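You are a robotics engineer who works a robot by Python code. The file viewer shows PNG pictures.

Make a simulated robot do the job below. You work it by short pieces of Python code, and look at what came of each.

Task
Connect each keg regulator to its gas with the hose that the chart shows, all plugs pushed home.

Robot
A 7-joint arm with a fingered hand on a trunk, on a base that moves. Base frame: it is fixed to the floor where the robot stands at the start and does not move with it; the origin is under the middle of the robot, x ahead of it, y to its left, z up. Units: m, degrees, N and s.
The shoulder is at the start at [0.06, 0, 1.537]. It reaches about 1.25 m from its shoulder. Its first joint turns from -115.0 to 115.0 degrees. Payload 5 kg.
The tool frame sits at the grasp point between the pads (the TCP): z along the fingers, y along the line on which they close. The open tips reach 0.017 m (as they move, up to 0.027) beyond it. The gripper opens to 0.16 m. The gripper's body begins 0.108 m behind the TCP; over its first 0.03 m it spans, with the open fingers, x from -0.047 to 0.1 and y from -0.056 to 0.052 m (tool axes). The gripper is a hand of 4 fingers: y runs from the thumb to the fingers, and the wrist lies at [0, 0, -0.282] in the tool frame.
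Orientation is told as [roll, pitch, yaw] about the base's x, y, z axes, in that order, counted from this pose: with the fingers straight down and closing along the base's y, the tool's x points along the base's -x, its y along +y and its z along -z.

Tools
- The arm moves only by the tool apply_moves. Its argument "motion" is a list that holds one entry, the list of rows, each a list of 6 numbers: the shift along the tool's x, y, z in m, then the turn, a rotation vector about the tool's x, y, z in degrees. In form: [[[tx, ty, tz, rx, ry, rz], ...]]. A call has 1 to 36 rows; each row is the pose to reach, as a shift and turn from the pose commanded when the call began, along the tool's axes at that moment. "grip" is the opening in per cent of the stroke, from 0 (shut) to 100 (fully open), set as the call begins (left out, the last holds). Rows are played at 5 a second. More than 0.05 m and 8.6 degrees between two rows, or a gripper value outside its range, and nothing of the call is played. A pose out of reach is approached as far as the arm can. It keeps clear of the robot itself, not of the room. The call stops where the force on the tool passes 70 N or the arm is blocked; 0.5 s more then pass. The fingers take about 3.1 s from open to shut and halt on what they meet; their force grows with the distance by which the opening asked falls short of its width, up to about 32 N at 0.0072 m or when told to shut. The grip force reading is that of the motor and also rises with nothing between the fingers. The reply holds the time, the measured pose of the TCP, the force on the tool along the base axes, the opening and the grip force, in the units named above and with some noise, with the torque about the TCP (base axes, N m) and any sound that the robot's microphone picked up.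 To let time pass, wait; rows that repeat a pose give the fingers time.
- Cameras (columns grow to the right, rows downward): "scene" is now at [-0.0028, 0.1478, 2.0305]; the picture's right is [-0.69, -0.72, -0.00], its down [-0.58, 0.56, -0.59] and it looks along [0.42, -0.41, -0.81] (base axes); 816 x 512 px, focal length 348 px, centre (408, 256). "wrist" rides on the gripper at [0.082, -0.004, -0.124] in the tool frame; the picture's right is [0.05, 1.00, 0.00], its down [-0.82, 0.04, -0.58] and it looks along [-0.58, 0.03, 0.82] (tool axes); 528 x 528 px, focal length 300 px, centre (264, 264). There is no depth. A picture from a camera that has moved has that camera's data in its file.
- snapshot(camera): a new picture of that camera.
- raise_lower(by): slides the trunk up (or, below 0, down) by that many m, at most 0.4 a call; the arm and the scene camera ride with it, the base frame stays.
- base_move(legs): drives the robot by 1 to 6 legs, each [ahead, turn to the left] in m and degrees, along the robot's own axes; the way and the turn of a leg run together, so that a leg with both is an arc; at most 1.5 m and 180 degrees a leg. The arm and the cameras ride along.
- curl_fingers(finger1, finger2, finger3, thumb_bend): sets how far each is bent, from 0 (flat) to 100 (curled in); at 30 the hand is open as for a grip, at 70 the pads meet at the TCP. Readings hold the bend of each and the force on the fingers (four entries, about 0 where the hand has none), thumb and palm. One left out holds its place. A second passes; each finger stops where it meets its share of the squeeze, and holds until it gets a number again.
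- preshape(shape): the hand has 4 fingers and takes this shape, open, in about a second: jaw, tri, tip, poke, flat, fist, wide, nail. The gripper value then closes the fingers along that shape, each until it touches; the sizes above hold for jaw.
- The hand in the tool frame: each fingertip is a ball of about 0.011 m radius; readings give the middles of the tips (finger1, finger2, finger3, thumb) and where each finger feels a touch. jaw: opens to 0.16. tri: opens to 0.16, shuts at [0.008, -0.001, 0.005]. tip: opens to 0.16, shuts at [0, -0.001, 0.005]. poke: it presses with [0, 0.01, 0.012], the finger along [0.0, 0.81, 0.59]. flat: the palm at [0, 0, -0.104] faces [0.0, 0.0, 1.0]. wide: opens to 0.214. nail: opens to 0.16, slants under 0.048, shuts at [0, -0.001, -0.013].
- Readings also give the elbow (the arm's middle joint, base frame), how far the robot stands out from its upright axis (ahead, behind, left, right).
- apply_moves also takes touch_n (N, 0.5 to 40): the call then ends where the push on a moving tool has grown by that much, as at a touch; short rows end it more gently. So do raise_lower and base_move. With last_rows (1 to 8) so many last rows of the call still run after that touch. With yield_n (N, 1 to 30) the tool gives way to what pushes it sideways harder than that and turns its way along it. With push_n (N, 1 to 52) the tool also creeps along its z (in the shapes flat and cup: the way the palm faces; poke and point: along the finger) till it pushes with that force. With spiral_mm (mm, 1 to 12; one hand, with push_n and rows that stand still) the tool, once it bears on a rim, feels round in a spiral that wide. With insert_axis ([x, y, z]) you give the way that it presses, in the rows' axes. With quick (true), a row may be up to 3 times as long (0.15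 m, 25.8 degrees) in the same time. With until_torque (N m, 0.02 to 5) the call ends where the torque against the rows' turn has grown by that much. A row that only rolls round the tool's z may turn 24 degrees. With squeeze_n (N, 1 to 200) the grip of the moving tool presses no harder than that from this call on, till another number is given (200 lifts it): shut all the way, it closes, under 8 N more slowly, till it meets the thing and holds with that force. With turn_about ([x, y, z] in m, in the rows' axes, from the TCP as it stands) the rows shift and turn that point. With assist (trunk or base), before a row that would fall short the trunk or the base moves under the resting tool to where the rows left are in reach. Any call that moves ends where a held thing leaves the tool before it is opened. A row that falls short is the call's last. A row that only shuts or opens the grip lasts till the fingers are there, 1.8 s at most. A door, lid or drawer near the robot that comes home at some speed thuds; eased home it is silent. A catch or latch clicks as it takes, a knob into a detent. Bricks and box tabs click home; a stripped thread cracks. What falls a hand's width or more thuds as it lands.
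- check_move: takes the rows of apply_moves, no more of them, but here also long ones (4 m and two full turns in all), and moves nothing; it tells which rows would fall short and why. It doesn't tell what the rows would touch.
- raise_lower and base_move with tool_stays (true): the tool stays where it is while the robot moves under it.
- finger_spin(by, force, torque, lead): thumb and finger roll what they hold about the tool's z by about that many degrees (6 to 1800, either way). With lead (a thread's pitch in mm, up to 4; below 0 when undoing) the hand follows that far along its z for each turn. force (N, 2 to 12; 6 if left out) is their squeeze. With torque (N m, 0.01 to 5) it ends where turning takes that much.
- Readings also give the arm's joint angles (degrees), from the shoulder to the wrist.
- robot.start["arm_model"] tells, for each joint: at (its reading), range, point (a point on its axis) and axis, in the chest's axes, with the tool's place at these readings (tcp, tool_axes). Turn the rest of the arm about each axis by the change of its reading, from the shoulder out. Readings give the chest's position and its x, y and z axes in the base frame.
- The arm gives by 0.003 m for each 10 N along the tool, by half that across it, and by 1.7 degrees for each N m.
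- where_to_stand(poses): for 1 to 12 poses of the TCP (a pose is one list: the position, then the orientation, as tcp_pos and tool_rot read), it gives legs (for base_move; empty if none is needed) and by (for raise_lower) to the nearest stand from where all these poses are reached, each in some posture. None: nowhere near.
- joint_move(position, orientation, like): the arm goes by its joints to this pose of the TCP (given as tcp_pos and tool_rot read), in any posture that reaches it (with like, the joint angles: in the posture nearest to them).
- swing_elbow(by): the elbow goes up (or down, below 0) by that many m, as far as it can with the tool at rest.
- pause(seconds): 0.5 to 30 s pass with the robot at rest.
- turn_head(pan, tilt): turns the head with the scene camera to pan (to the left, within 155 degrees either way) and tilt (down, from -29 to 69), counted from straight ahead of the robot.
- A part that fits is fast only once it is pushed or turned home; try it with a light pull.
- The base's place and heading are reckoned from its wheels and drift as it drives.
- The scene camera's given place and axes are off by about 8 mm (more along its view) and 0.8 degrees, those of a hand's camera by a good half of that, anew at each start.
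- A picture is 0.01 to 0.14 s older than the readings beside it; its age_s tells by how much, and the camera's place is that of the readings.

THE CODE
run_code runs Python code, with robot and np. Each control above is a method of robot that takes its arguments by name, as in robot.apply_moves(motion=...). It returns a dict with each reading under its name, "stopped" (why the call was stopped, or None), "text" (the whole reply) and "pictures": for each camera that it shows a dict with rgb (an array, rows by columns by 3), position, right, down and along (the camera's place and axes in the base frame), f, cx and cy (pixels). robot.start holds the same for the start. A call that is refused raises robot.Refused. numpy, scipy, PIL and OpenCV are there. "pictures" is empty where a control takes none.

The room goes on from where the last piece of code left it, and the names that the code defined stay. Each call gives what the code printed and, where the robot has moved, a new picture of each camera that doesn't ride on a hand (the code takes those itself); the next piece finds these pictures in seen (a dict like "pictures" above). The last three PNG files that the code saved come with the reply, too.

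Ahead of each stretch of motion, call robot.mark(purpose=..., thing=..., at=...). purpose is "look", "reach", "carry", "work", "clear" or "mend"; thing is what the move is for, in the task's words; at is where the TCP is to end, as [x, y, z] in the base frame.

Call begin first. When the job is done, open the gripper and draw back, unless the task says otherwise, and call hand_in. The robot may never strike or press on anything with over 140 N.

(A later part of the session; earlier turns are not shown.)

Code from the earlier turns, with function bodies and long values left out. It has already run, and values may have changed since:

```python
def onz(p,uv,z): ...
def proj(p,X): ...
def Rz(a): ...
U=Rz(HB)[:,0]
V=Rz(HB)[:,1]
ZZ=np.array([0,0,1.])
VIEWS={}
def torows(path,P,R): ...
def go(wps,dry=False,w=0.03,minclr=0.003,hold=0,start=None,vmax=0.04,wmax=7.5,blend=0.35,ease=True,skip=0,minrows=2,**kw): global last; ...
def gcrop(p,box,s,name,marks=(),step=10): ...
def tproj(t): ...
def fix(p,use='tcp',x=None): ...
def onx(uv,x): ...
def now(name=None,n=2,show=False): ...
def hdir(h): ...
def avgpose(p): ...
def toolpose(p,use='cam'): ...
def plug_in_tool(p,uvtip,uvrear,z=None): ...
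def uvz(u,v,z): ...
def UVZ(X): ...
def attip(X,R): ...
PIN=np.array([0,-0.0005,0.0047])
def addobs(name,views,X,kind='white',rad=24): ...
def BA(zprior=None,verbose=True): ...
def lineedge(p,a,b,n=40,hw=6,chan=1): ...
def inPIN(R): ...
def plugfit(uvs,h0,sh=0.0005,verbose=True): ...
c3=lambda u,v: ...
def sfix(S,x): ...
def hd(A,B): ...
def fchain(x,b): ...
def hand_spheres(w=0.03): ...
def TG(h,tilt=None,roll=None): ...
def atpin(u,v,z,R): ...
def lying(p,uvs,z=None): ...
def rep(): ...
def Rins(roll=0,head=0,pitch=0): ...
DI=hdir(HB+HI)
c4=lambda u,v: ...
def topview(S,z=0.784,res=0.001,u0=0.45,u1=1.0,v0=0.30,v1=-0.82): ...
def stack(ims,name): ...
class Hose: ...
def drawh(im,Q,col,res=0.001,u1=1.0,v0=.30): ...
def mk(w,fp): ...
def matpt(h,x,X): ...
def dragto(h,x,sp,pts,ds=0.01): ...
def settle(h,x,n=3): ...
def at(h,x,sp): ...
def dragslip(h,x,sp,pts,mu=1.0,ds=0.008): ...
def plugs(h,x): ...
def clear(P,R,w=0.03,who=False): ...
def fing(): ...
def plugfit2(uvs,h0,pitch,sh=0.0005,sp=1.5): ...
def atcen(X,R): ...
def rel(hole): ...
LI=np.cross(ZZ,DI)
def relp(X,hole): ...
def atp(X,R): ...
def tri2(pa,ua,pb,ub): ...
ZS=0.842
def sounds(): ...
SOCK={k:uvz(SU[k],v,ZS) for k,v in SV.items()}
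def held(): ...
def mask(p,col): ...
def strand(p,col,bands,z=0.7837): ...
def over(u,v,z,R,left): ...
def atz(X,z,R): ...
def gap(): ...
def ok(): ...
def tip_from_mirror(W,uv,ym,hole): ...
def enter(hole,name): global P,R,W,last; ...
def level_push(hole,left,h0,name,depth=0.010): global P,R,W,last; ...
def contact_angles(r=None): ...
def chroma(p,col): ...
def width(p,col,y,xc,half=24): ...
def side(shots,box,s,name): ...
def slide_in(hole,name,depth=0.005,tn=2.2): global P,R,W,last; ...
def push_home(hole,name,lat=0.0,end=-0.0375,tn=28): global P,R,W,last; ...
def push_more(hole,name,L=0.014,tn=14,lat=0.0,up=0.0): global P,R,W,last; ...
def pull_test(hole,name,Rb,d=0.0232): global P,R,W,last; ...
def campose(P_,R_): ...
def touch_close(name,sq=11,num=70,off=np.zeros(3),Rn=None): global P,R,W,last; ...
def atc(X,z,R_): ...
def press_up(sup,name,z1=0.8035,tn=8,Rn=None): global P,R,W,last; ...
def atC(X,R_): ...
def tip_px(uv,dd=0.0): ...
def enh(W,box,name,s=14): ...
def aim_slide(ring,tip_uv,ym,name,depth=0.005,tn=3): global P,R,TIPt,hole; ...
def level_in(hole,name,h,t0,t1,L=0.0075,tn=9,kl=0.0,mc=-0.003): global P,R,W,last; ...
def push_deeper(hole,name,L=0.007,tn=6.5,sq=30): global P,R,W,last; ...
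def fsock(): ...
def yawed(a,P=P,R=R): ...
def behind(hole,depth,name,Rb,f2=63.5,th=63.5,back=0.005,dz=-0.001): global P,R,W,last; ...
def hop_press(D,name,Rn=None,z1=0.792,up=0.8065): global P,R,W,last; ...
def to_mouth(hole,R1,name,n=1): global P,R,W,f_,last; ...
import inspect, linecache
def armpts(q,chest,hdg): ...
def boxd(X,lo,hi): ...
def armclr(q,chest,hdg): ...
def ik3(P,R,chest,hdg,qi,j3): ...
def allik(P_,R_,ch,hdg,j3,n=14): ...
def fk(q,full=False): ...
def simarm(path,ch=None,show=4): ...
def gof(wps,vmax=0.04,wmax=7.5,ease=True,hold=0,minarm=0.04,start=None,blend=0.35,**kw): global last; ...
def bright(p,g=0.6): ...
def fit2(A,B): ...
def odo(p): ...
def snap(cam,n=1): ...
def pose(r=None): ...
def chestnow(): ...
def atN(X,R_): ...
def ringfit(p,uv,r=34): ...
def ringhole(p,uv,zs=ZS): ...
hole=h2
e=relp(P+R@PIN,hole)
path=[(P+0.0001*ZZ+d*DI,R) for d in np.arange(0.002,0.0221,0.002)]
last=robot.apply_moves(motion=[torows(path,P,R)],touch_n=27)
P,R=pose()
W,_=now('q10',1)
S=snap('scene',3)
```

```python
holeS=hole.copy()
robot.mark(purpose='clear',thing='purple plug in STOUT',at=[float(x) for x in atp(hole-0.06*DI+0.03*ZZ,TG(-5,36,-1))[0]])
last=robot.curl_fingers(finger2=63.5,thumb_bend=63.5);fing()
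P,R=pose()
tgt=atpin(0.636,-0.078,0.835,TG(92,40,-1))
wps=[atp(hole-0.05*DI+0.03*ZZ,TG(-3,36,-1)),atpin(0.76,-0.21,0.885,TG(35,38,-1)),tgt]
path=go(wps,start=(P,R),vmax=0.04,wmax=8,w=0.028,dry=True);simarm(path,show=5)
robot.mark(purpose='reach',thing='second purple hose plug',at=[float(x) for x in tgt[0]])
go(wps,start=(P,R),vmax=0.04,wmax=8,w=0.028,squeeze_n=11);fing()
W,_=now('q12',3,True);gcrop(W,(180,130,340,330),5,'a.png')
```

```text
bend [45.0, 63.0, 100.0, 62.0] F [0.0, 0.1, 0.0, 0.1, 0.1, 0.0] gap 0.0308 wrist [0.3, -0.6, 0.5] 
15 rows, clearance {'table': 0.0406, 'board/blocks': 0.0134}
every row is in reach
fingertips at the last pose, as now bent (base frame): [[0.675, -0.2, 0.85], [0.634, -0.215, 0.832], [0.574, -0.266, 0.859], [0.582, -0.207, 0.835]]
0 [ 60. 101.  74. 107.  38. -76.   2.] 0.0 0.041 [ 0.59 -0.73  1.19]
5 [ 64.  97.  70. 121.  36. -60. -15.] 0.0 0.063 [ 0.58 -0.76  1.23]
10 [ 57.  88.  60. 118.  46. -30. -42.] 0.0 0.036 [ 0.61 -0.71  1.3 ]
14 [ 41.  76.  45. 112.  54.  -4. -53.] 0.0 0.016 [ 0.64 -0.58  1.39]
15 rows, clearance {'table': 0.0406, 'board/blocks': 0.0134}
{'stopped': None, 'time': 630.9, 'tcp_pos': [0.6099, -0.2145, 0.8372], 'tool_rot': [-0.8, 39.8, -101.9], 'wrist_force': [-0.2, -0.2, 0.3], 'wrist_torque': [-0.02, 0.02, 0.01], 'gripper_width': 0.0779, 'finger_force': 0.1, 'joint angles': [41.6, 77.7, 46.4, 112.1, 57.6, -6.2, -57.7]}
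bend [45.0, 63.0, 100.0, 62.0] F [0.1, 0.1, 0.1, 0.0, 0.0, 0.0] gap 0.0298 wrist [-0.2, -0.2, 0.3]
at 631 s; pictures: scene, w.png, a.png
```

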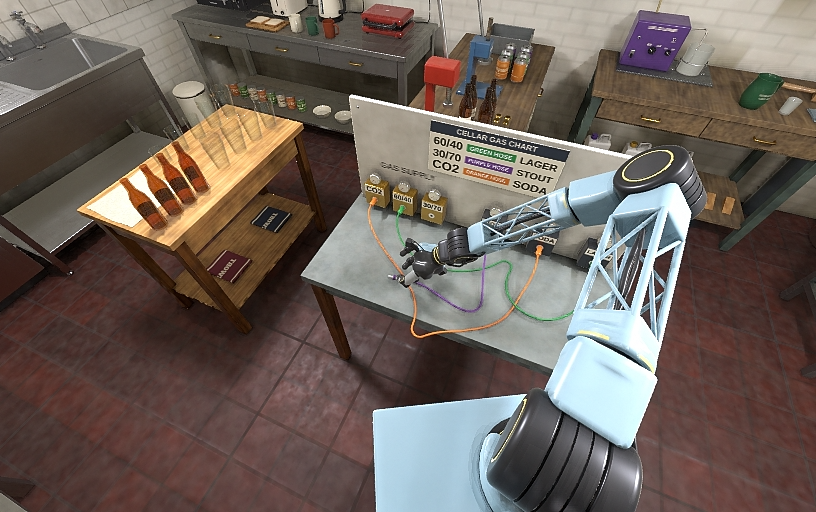

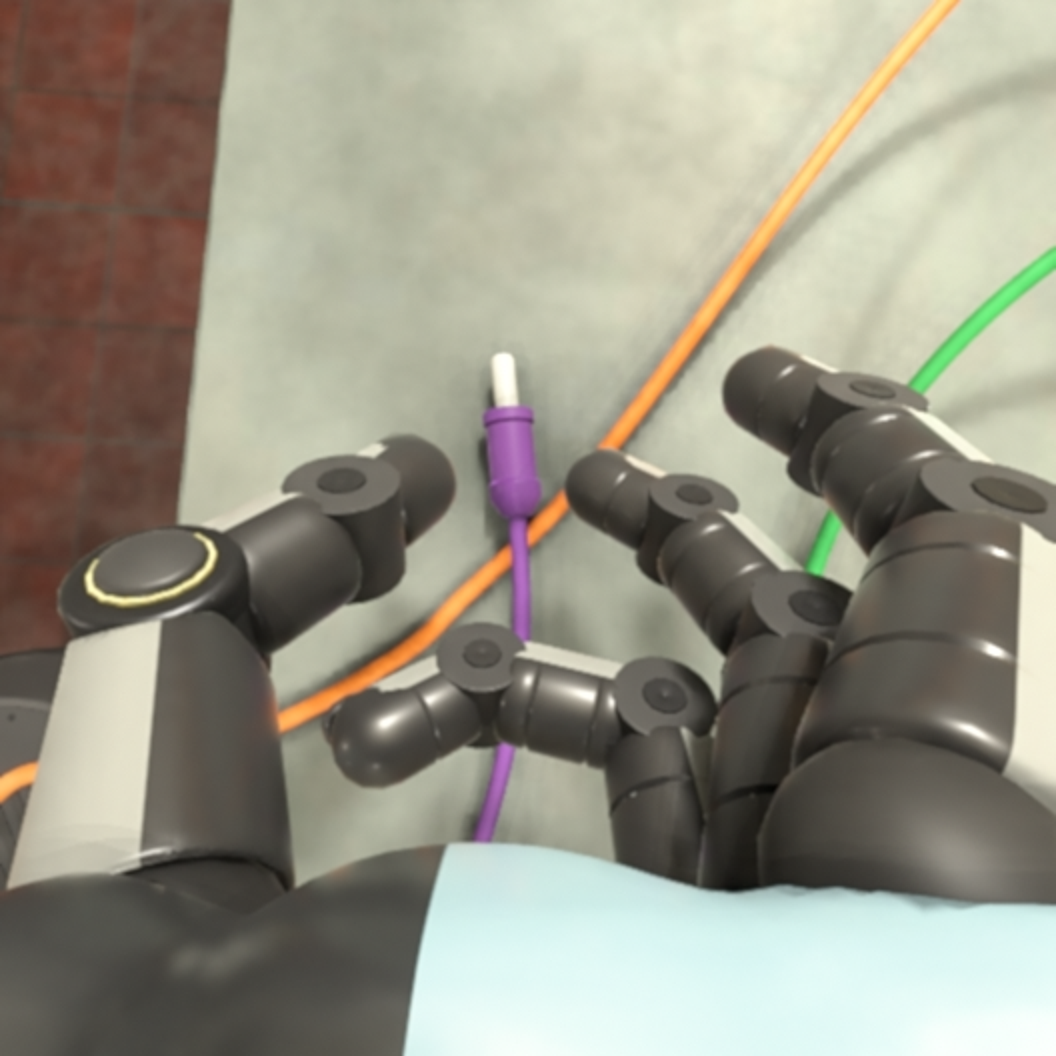

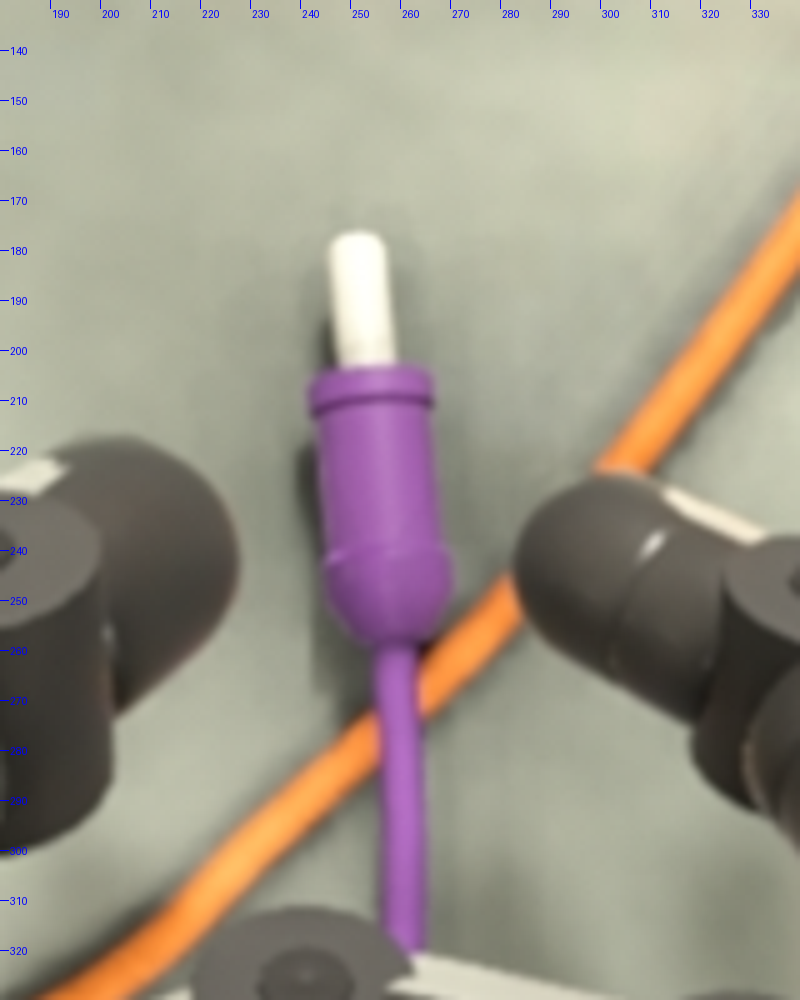

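```python
f_=fix(W,'avg')
T,d,h=lying(W,[(251.5,176.3),(254.5,209.5),(259,259)]);n=np.cross(ZZ,d)
for uv in ((340,174),(320,202),(304,224),(281,251),(268,263),(250,279),(230,297),(212,317)):
    X=onz(f_,uv,0.7842);print(uv,UVZ(X),'along',round((X-T)@d,4),'left',round((X-T)@n,4))
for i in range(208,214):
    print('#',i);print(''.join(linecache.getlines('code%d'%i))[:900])
```

```text
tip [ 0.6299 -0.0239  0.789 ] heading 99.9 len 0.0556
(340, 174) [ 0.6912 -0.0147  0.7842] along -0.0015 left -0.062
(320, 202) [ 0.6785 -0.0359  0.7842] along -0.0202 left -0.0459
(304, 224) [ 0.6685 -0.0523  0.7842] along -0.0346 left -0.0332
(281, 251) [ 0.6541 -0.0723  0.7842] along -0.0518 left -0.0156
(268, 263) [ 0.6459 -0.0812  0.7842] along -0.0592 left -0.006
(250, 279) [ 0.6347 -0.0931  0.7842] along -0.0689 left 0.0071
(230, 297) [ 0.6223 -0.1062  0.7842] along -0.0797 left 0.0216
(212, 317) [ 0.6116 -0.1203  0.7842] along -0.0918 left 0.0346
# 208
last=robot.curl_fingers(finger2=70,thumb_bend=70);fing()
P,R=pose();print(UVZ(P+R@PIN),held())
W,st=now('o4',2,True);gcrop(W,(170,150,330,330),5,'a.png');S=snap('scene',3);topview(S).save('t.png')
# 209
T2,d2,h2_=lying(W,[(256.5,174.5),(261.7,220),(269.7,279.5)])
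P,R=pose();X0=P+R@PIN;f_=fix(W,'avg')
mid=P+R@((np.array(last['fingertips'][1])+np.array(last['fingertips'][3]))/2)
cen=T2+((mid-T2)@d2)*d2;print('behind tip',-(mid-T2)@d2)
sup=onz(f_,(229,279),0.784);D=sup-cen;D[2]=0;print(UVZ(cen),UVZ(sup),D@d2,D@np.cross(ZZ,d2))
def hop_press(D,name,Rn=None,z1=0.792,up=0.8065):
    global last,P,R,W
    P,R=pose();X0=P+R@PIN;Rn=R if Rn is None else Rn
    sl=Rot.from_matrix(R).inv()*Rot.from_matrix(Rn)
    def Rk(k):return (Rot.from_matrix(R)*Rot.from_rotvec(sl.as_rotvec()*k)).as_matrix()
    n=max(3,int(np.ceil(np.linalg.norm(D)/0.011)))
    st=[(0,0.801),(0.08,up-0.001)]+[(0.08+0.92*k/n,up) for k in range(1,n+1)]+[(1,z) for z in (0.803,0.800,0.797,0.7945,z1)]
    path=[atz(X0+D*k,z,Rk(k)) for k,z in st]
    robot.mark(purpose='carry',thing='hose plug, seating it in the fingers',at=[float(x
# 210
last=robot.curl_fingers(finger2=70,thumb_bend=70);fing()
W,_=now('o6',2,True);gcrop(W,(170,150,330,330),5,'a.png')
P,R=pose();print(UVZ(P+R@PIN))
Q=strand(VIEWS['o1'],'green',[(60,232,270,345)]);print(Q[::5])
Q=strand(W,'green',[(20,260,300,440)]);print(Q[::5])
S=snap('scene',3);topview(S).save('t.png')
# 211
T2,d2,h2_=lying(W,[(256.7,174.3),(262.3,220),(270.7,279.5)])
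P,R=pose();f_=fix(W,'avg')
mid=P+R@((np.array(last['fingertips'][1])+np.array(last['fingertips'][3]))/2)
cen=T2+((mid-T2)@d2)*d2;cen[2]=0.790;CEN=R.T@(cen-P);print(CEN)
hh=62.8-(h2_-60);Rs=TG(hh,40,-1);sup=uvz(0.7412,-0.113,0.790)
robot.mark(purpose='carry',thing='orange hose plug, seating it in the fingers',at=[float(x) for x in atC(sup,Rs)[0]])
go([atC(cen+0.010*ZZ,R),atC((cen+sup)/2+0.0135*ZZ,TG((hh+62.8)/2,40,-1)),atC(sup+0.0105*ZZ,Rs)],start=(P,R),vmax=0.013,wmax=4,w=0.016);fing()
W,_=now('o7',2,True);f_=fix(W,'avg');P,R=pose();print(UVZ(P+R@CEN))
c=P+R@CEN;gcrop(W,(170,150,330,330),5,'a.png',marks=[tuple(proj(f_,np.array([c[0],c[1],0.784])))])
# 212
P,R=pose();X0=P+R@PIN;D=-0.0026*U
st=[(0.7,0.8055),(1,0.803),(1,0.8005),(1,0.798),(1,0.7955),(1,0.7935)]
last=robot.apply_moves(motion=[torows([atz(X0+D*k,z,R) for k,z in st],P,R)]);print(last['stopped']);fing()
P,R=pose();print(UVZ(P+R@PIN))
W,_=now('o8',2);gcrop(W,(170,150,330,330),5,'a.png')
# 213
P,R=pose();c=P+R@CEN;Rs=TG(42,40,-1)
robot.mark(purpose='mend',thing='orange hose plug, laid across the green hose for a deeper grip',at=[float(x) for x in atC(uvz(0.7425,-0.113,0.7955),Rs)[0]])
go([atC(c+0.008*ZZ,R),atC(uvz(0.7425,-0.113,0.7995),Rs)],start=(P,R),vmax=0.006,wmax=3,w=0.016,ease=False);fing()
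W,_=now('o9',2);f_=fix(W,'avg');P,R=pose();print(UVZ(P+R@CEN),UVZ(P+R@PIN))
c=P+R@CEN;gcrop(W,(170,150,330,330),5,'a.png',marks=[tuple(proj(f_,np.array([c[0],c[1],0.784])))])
at 631 s; pictures: none, as the robot has not moved
```

```python
X1=T-0.0325*d-0.0013*n;Rg=TG(h-4,40,-1)
robot.mark(purpose='reach',thing='second purple hose plug',at=[float(x) for x in atz(X1,0.794,Rg)[0]])
last=robot.curl_fingers(finger2=66,thumb_bend=63.5);fing();print(last['fingertips'])
P,R=pose()
go([atz(X1,0.818,Rg),atz(X1,0.806,Rg)],start=(P,R),vmax=0.012,w=0.024,ease=False);fing()
W,_=now('q13',2);gcrop(W,(170,150,330,330),5,'a.png');P,R=pose();print(UVZ(P+R@PIN))
```

```text
bend [45.0, 66.0, 100.0, 62.0] F [0.0, 0.0, 0.0, 0.0, 0.1, 0.0] gap 0.0238 wrist [0.3, -0.3, 0.0] 
[[0.0295, 0.061, 0.0074], [0.0, 0.0186, 0.0073], [-0.0309, -0.0254, -0.0532], [0.0004, -0.0272, 0.0041]]
4 rows, clearance {'table': 0.0116, 'board/blocks': 0.1989}
{'stopped': None, 'time': 633.1, 'tcp_pos': [0.6164, -0.1959, 0.8107], 'tool_rot': [-1.7, 40.2, -98.3], 'wrist_force': [0.3, 0.3, 0.0], 'wrist_torque': [-0.03, -0.02, -0.03], 'gripper_width': 0.0779, 'finger_force': 0.1, 'joint angles': [34.2, 76.4, 39.4, 106.8, 58.7, 2.4, -57.6]}
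bend [45.0, 66.0, 100.0, 62.0] F [0.0, 0.1, 0.0, 0.0, 0.2, 0.0] gap 0.023 wrist [0.3, 0.3, 0.0] 
[ 0.6374 -0.0561  0.8071]
at 633 s; pictures: scene, a.png
```

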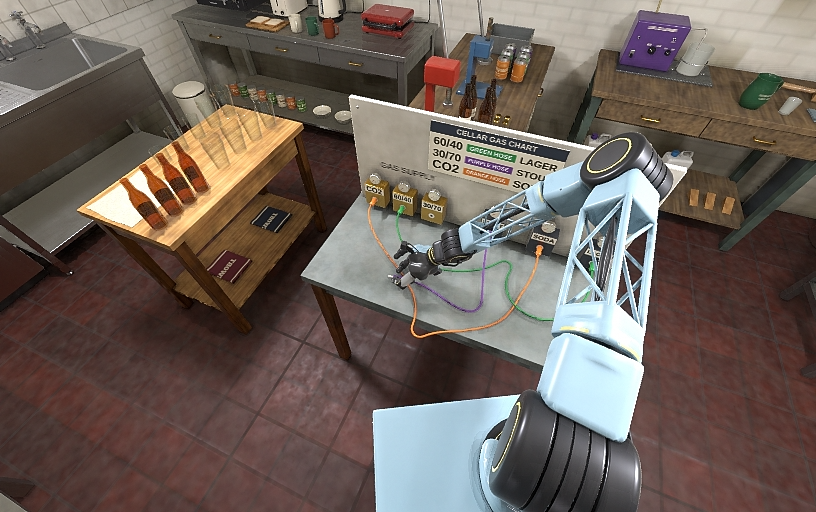

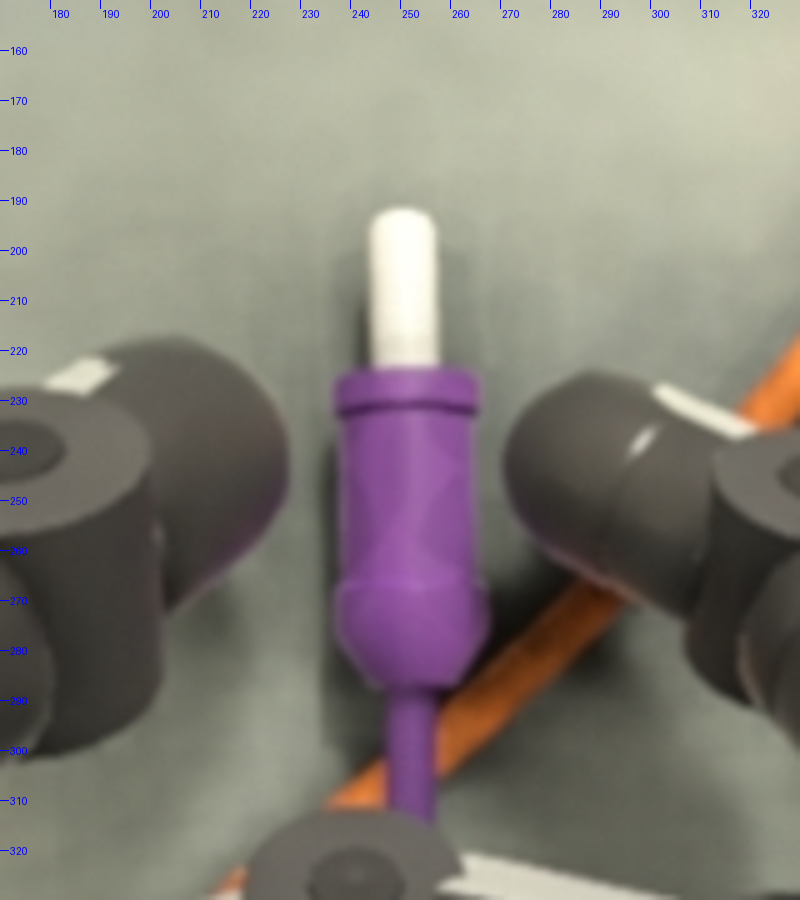

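```python
touch_close('q14');print(last.get('touch'),last['fingertips'],held());gcrop(W,(170,150,330,330),5,'a.png')
```

```text
bend [45.0, 66.0, 100.0, 62.0] F [0.0, 0.4, 0.0, 0.0, 0.0, 0.0] gap 0.0245 wrist [0.1, 0.3, 1.4] 
touch [ 0.6367 -0.0582  0.795 ] True
bend [45.0, 67.0, 100.0, 68.0] F [0.0, 5.5, 0.0, 0.1, 10.0, 0.0] gap 0.0119 wrist [-1.5, -0.2, 3.8] 
closed [ 0.6359 -0.0565  0.796 ]
[None, [-0.0021, 0.0065, 0.0088], None, [-0.0033, -0.0146, 0.0125]] [[0.0295, 0.061, 0.0074], [0.0006, 0.0153, 0.0089], [-0.0309, -0.0254, -0.0532], [0.0, -0.0186, 0.0059]] True
at 637 s; pictures: scene, a.png
```

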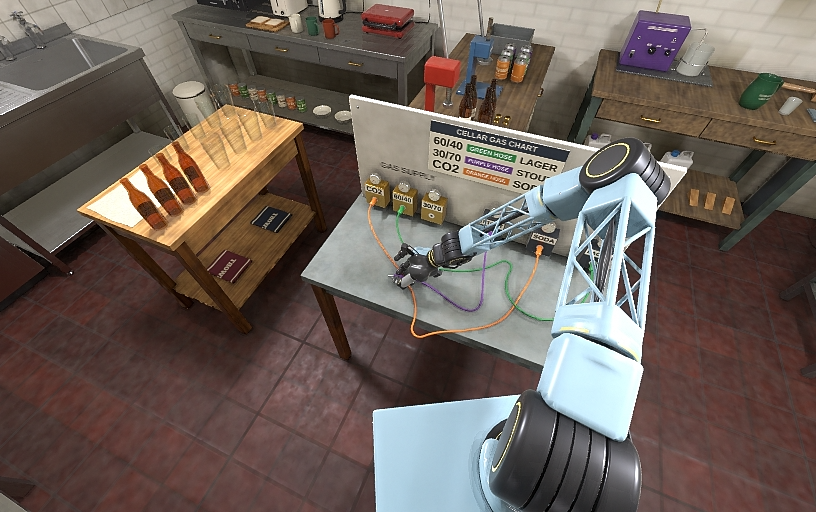

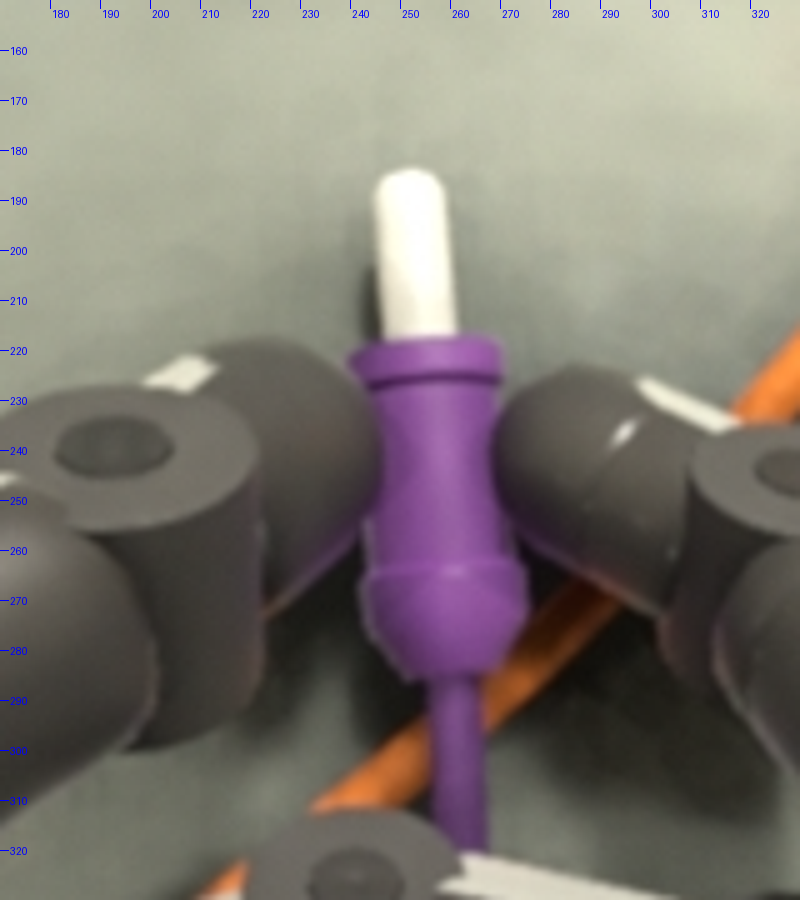

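```python
P,R=pose();X0=P+R@PIN
robot.mark(purpose='carry',thing='second purple hose plug, laid across the green hose for a deeper grip',at=[float(x) for x in atz(uvz(0.736,-0.12,0),0.803,TG(55,40,-1))[0]])
last=robot.apply_moves(motion=[torows([atz(X0,z,R) for z in (0.799,0.803,0.8065)],P,R)]);fing();print(last.get('touch'),last['fingertips'],held())
W,_=now('q15',1);gcrop(W,(170,150,330,330),5,'a.png')
```

```text
bend [45.0, 65.0, 100.0, 69.0] F [0.0, 7.1, 0.1, 0.1, 6.6, 0.0] gap 0.0119 wrist [-0.9, 0.3, 0.5] 
[None, [-0.002, 0.0121, 0.0087], None, [-0.0001, -0.0043, 0.0088]] [[0.0295, 0.061, 0.0074], [0.0009, 0.0201, 0.0083], [-0.0309, -0.0254, -0.0532], [-0.0004, -0.0138, 0.004]] True
at 638 s; pictures: scene, a.png
```

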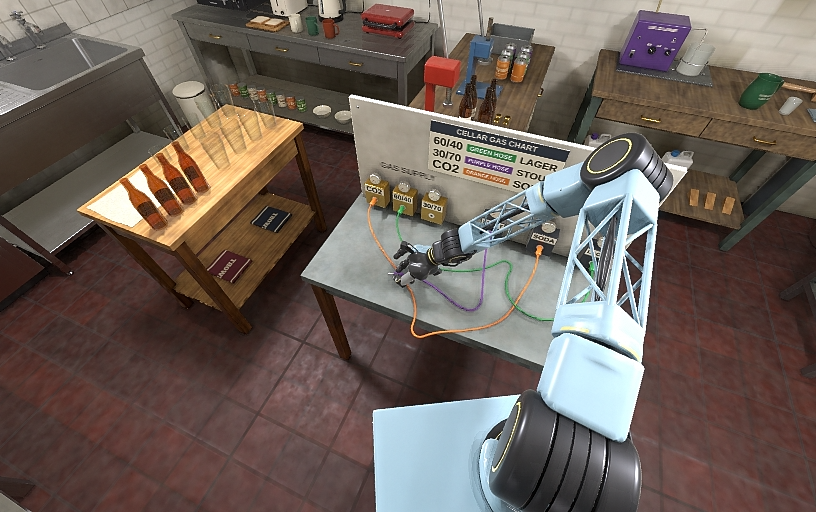

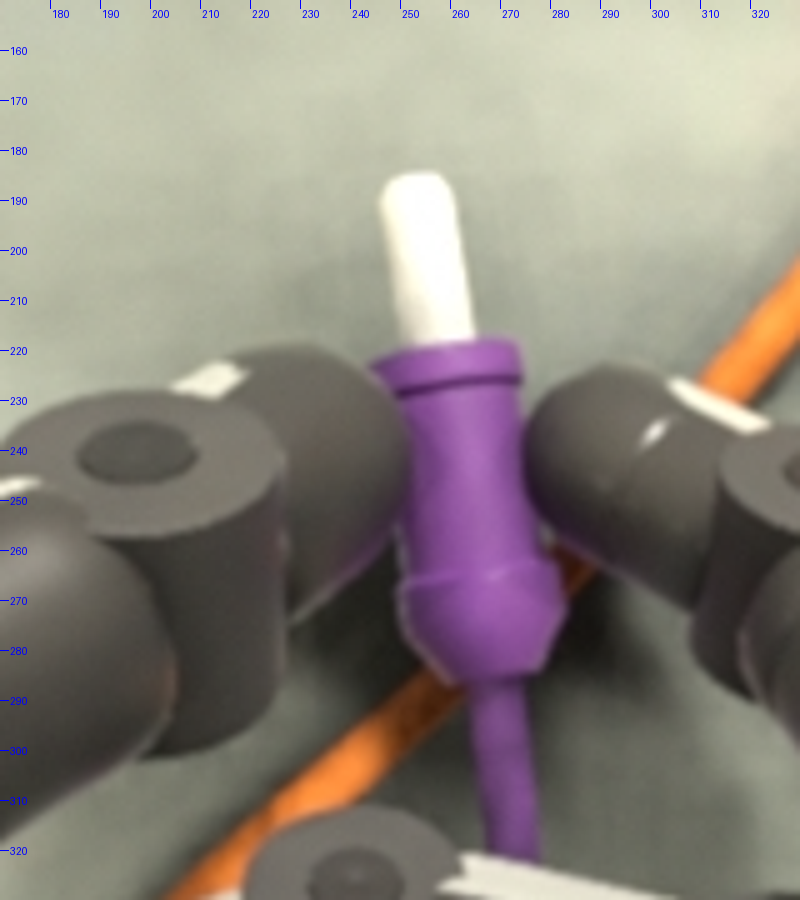

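```python
P,R=pose();zc=(P+R@PIN)[2]-0.0062
T2,d2,h2_=lying(W,[(253.3,184.3),(260,226),(268.3,286.5)],zc)
cen=T2-0.037*d2;CEN=R.T@(cen-P);print(CEN,UVZ(cen));hh=np.degrees(np.arctan2(R[:,0]@V,R[:,0]@U));print(hh)
Rs=TG(59-(h2_-hh),40,-1);sup=uvz(0.7395,-0.118,0.7985)
go([atC((cen+sup)/2+0.004*ZZ,TG((hh+59-(h2_-hh))/2,40,-1)),atC(sup,Rs)],start=(P,R),vmax=0.013,wmax=4.5,w=0.016);fing();print(last.get('touch'))
W,_=now('q16',2,True);f_=fix(W,'avg');P,R=pose();print(UVZ(P+R@CEN),UVZ(P+R@PIN))
c=P+R@CEN;gcrop(W,(170,150,330,330),5,'a.png',marks=[tuple(proj(f_,np.array([c[0],c[1],0.784])))])
```

```text
tip [ 0.6309 -0.0226  0.8009] heading 107.2 len 0.0552
[-0.0062  0.005   0.0075] [ 0.6419 -0.0579  0.8009]
94.86165061653155
13 rows, clearance {'table': 0.0103, 'board/blocks': 0.1052}
{'stopped': None, 'time': 640.9, 'tcp_pos': [0.6986, -0.2735, 0.807], 'tool_rot': [-1.7, 39.9, -147.4], 'wrist_force': [0.2, -0.1, -0.3], 'wrist_torque': [0.03, 0.0, -0.01], 'gripper_width': 0.0653, 'finger_force': 7.3, 'joint angles': [56.6, 106.1, 67.1, 112.8, 30.8, -50.7, -27.9]}
bend [45.0, 64.0, 100.0, 69.0] F [0.1, 7.2, 0.0, 0.0, 6.6, 0.0] gap 0.0105 wrist [0.2, -0.1, -0.3] 
[None, [-0.0017, 0.0134, 0.0076], None, [-0.0015, -0.0038, 0.0078]]
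[ 0.7395 -0.1193  0.7972] [ 0.7376 -0.1134  0.8034]
at 641 s; pictures: scene, w.png, a.png
```

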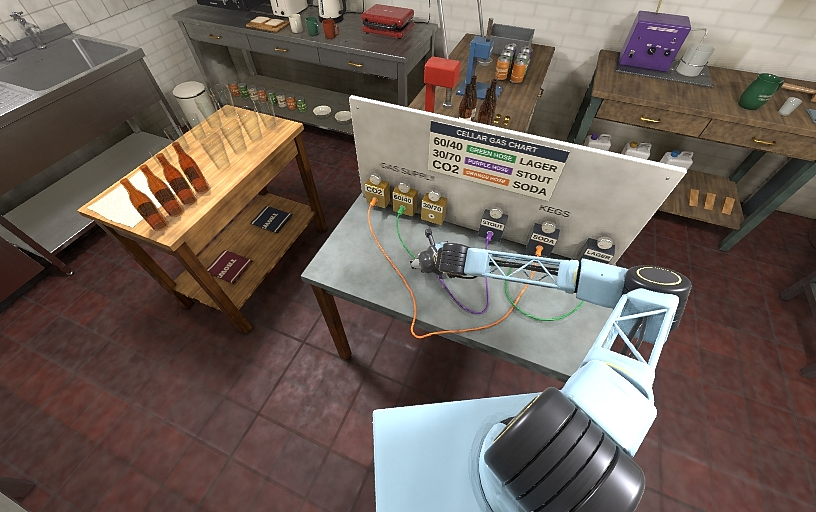

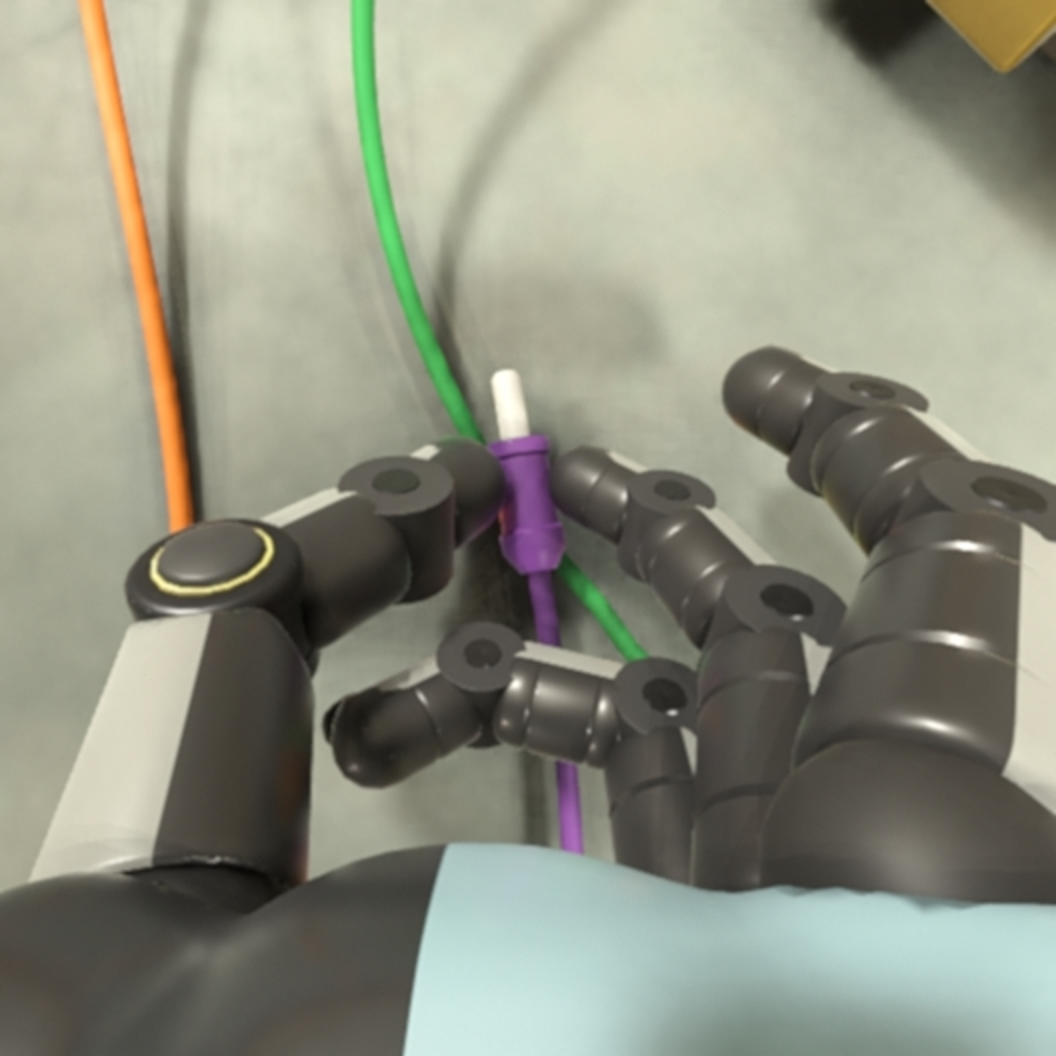

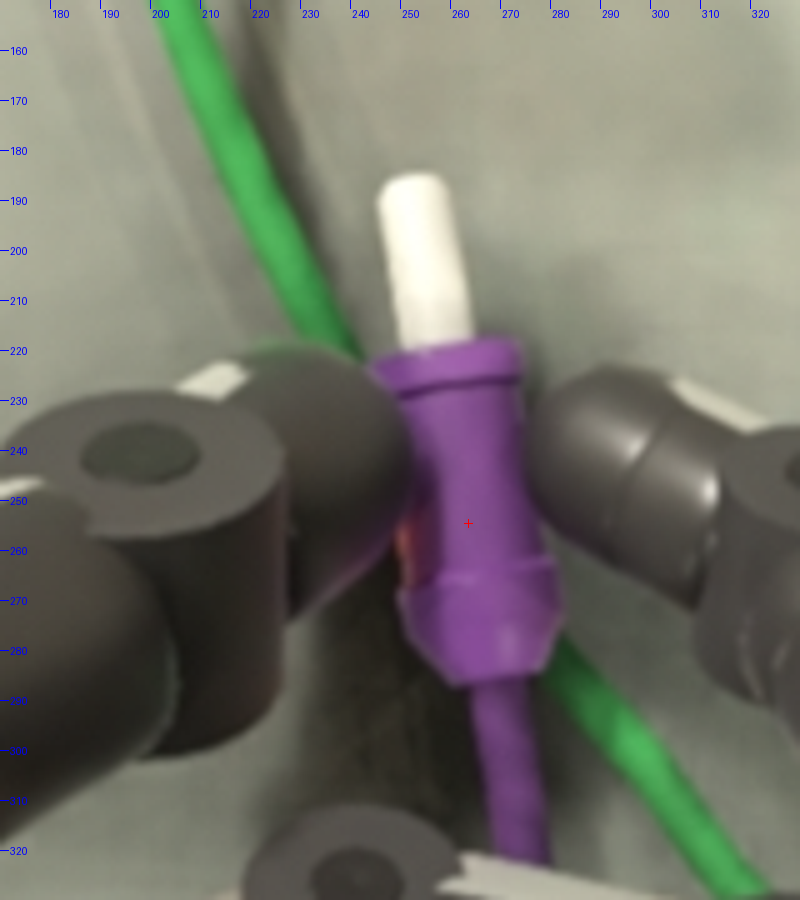

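```python
P,R=pose();X0=P+R@PIN;D=-0.001*U
last=robot.apply_moves(motion=[torows([atz(X0+D,0.8022,R)],P,R)]);fing()
last=robot.curl_fingers(finger2=61.8,thumb_bend=66.5);fing();print(sounds())
W,_=now('q17',2);f_=fix(W,'avg');P,R=pose();print(UVZ(P+R@PIN))
gcrop(W,(170,150,330,330),5,'a.png')
```

```text
bend [45.0, 64.0, 100.0, 69.0] F [0.0, 7.2, 0.0, 0.0, 6.6, 0.1] gap 0.0105 wrist [0.5, 0.3, -0.3] 
bend [45.0, 61.0, 100.0, 66.0] F [0.0, 0.0, 0.0, 0.0, 0.1, 0.1] gap 0.0256 wrist [0.3, -0.3, -0.6] 
[]
[ 0.7346 -0.114   0.8034]
at 643 s; pictures: scene, a.png
```

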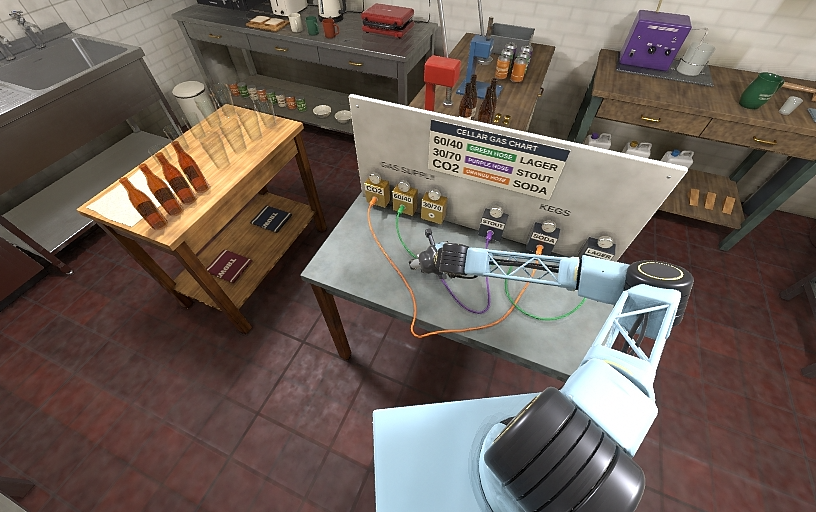

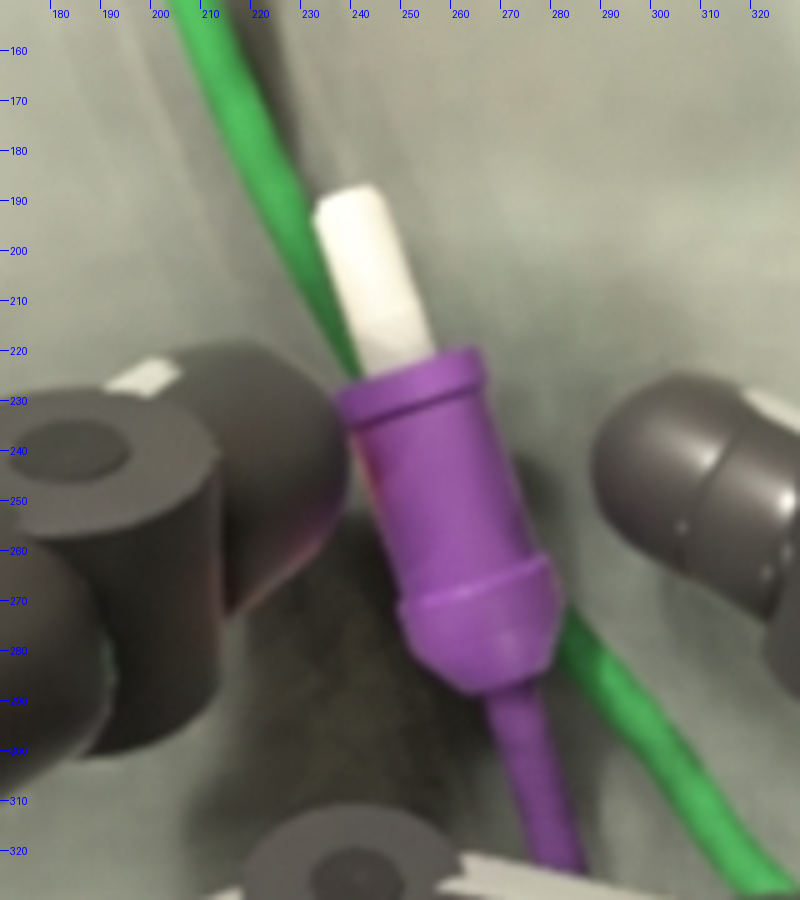

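```python
T2,d2,h2_=lying(W,[(239,188),(254,230.5),(268,288)],0.7955)
P,R=pose();X0=P+R@PIN;D=-0.0045*d2
robot.mark(purpose='reach',thing='second purple hose plug, deeper grip',at=[float(x) for x in atz(X0+D,0.7955,R)[0]])
last=robot.apply_moves(motion=[torows([atz(X0+D*k,z,R) for k,z in ((0.5,0.802),(1,0.7995),(1,0.7975),(1,0.7956))],P,R)],touch_n=2.5,squeeze_n=14);print(last['stopped']);fing()
W,_=now('q18',1);P,R=pose();print(UVZ(P+R@PIN));gcrop(W,(170,150,330,330),5,'b.png')
```

```text
tip [ 0.7493 -0.0848  0.7955] heading 66.0 len 0.0561
stopped in row 4: the force on the tool changed by as much as was asked; the commanded pose now lies on the row's line, as far along as the tool got
bend [45.0, 61.0, 100.0, 66.0] F [0.1, 0.0, 0.0, 0.0, 0.1, 0.1] gap 0.0277 wrist [-0.5, -0.9, -0.3] 
[ 0.735  -0.1164  0.7958]
at 645 s; pictures: scene, b.png
```

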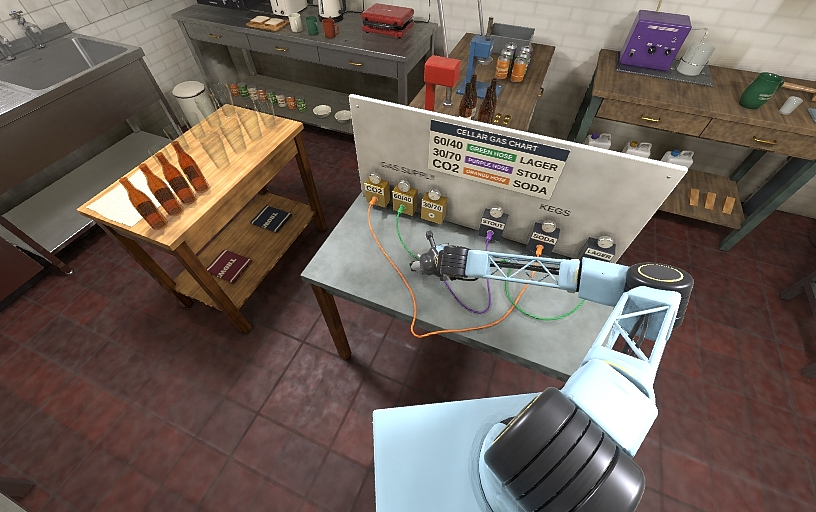

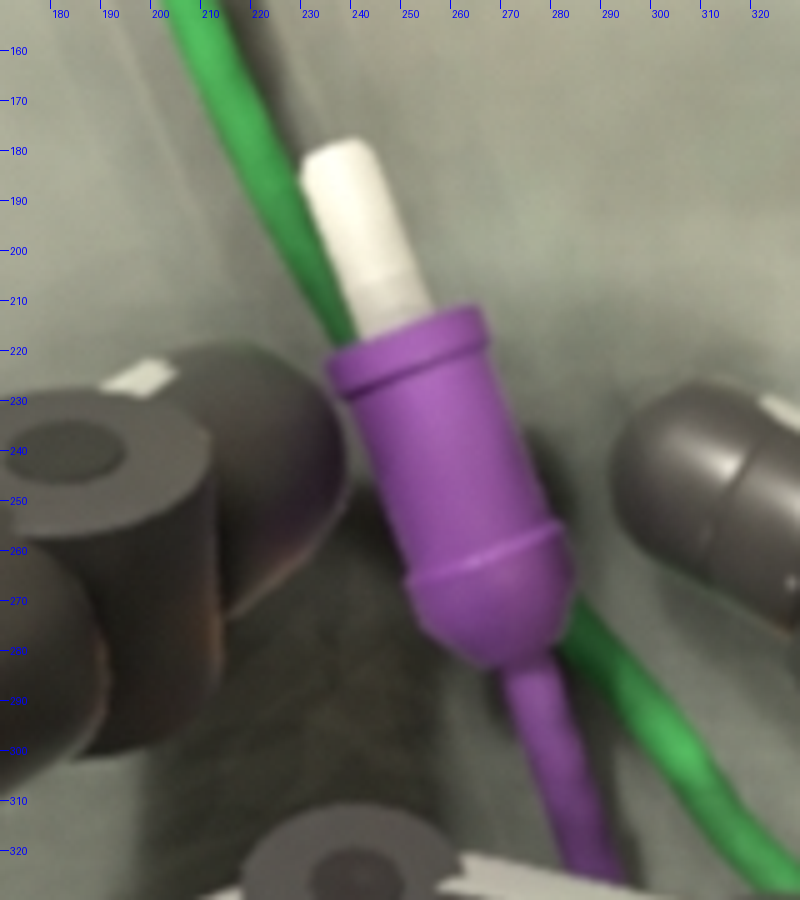

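```python
P,R=pose();hh=np.degrees(np.arctan2(R[:,0]@V,R[:,0]@U));c0=np.array([0,0.002,0.0055]);c=P+R@c0
Rr=Rz(7)@R
last=robot.apply_moves(motion=[torows([(c-0.0005*d2+0.0003*ZZ-Rz(3.5)@R@c0,Rz(3.5)@R),(c-0.001*d2+0.0002*ZZ-Rr@c0,Rr)],P,R)]);fing()
W,_=now('q19',1);gcrop(W,(170,150,330,330),5,'a.png')
last=robot.curl_fingers(finger2=70,thumb_bend=70);fing();print(last.get('touch'),last['fingertips'])
W,_=now('q20',1);P,R=pose();print(UVZ(P+R@PIN));gcrop(W,(170,150,330,330),5,'b.png')
```

```text
bend [45.0, 61.0, 100.0, 66.0] F [0.0, 0.0, 0.0, 0.0, 0.4, 0.1] gap 0.0272 wrist [0.2, 0.8, 1.3] 
bend [45.0, 61.0, 100.0, 70.0] F [0.0, 11.4, 0.0, 0.0, 6.1, 0.1] gap 0.015 wrist [-2.0, 1.0, 4.5] 
[None, [-0.0028, 0.0208, 0.0141], None, [0.0028, -0.0004, 0.0053]] [[0.0295, 0.061, 0.0074], [-0.0001, 0.0258, 0.0104], [-0.0309, -0.0254, -0.0532], [0.0, -0.0112, 0.0039]]
[ 0.7334 -0.1177  0.7978]
at 647 s; pictures: scene, a.png, b.png
```

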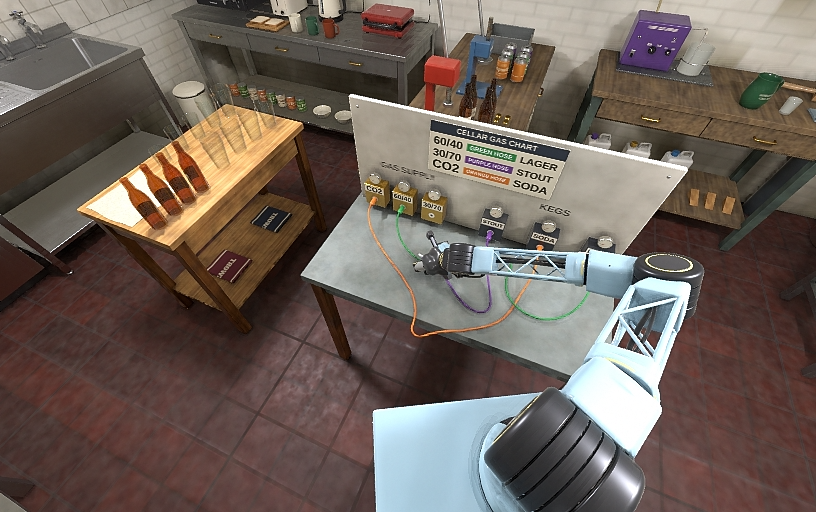

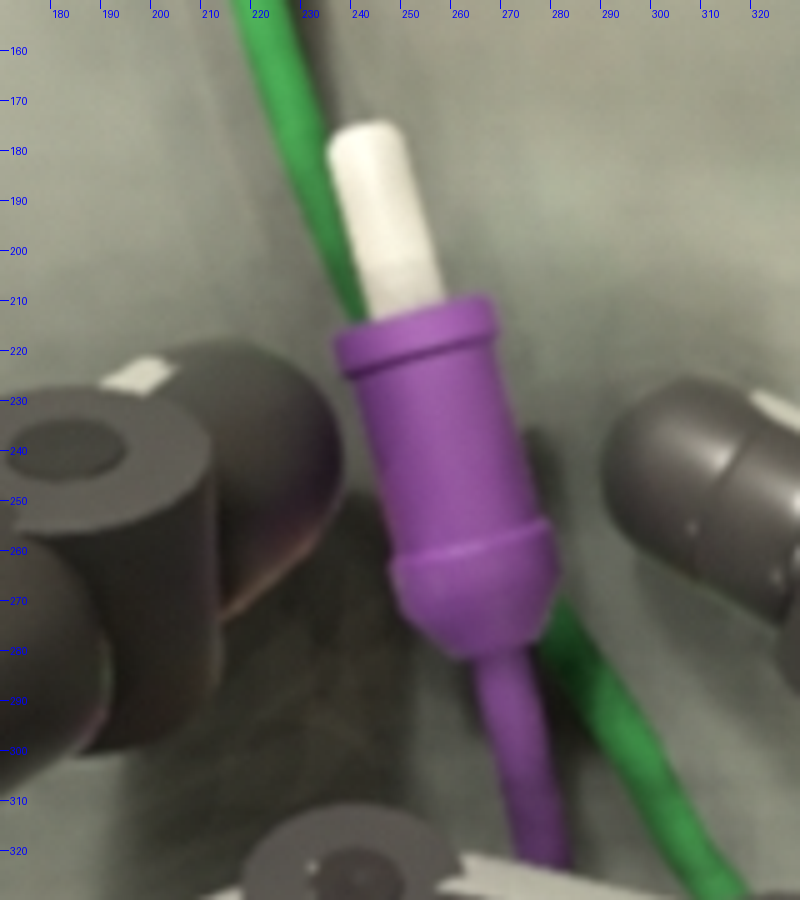

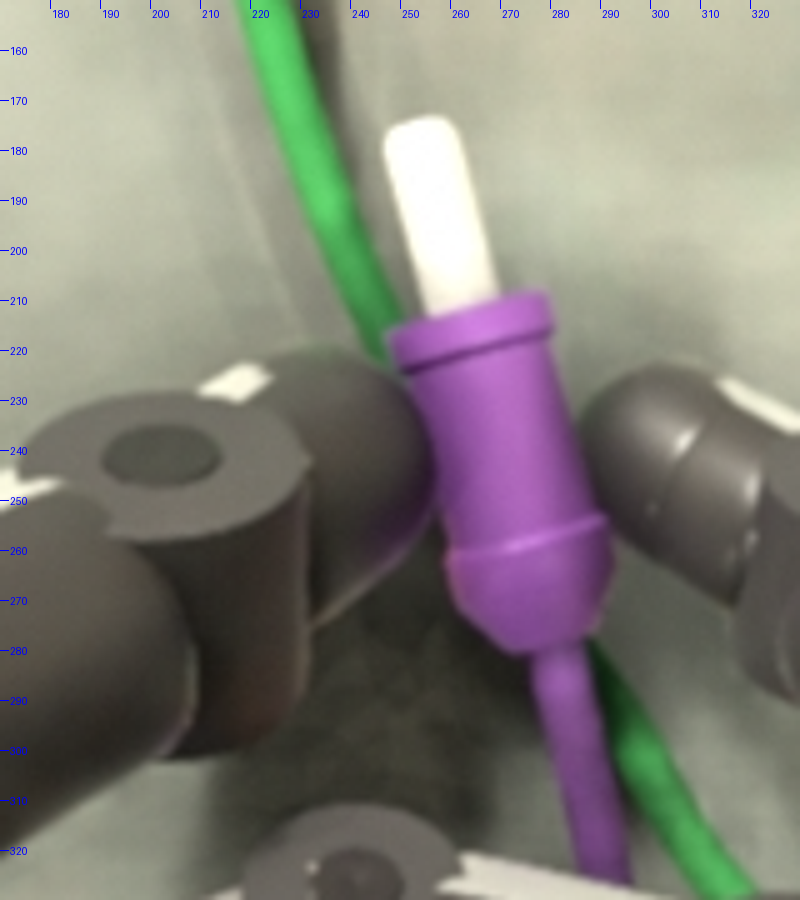

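```python
P,R=pose();CEN=(np.array(last['fingertips'][1])+np.array(last['fingertips'][3]))/2;c=P+R@CEN
hole=SOCK['3070'].copy()+(holeS-SOCK['stout']);hole[2]=ZS;print(UVZ(hole))
Rl=TG(-14,37,-0.5)
robot.mark(purpose='carry',thing='second purple hose plug to the 30/70 socket',at=[float(x) for x in atC(hole-0.056*DI,Rl)[0]])
go([atC(c+0.005*ZZ,R),atC(c+0.016*ZZ,R)],start=(P,R),vmax=0.005,w=0.016,ease=False,minclr=-1);fing();print(last.get('touch'),last['fingertips'])
W,_=now('q21',1);P,R=pose();print(UVZ(P+R@CEN));gcrop(W,(170,150,330,330),5,'b.png')
```

```text
[ 0.9166 -0.0716  0.842 ]
4 rows, clearance {'table': 0.0076, 'board/blocks': 0.1068}
{'stopped': 'stopped in row 1: the held thing left the tool; the commanded pose is now the measured one', 'time': 647.4, 'tcp_pos': [0.6939, -0.2773, 0.8016], 'tool_rot': [-1.0, 39.9, -139.8], 'wrist_force': [-1.6, 0.1, 1.9], 'wrist_torque': [0.0, -0.05, -0.01], 'gripper_width': 0.0644, 'finger_force': 4.4, 'joint angles': [56.4, 101.3, 63.5, 112.4, 33.4, -42.7, -31.3]}
bend [45.0, 62.0, 100.0, 70.0] F [0.1, 5.8, 0.1, 0.1, 4.1, 0.0] gap 0.0148 wrist [-1.6, 0.1, 1.9] 
[None, [-0.0031, 0.0193, 0.0122], None, [0.0032, -0.0019, 0.0062]] [[0.0295, 0.061, 0.0074], [-0.0007, 0.0243, 0.0094], [-0.0309, -0.0254, -0.0532], [0.0001, -0.0125, 0.0046]]
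[ 0.7407 -0.1214  0.796 ]
at 648 s; pictures: scene, b.png
```

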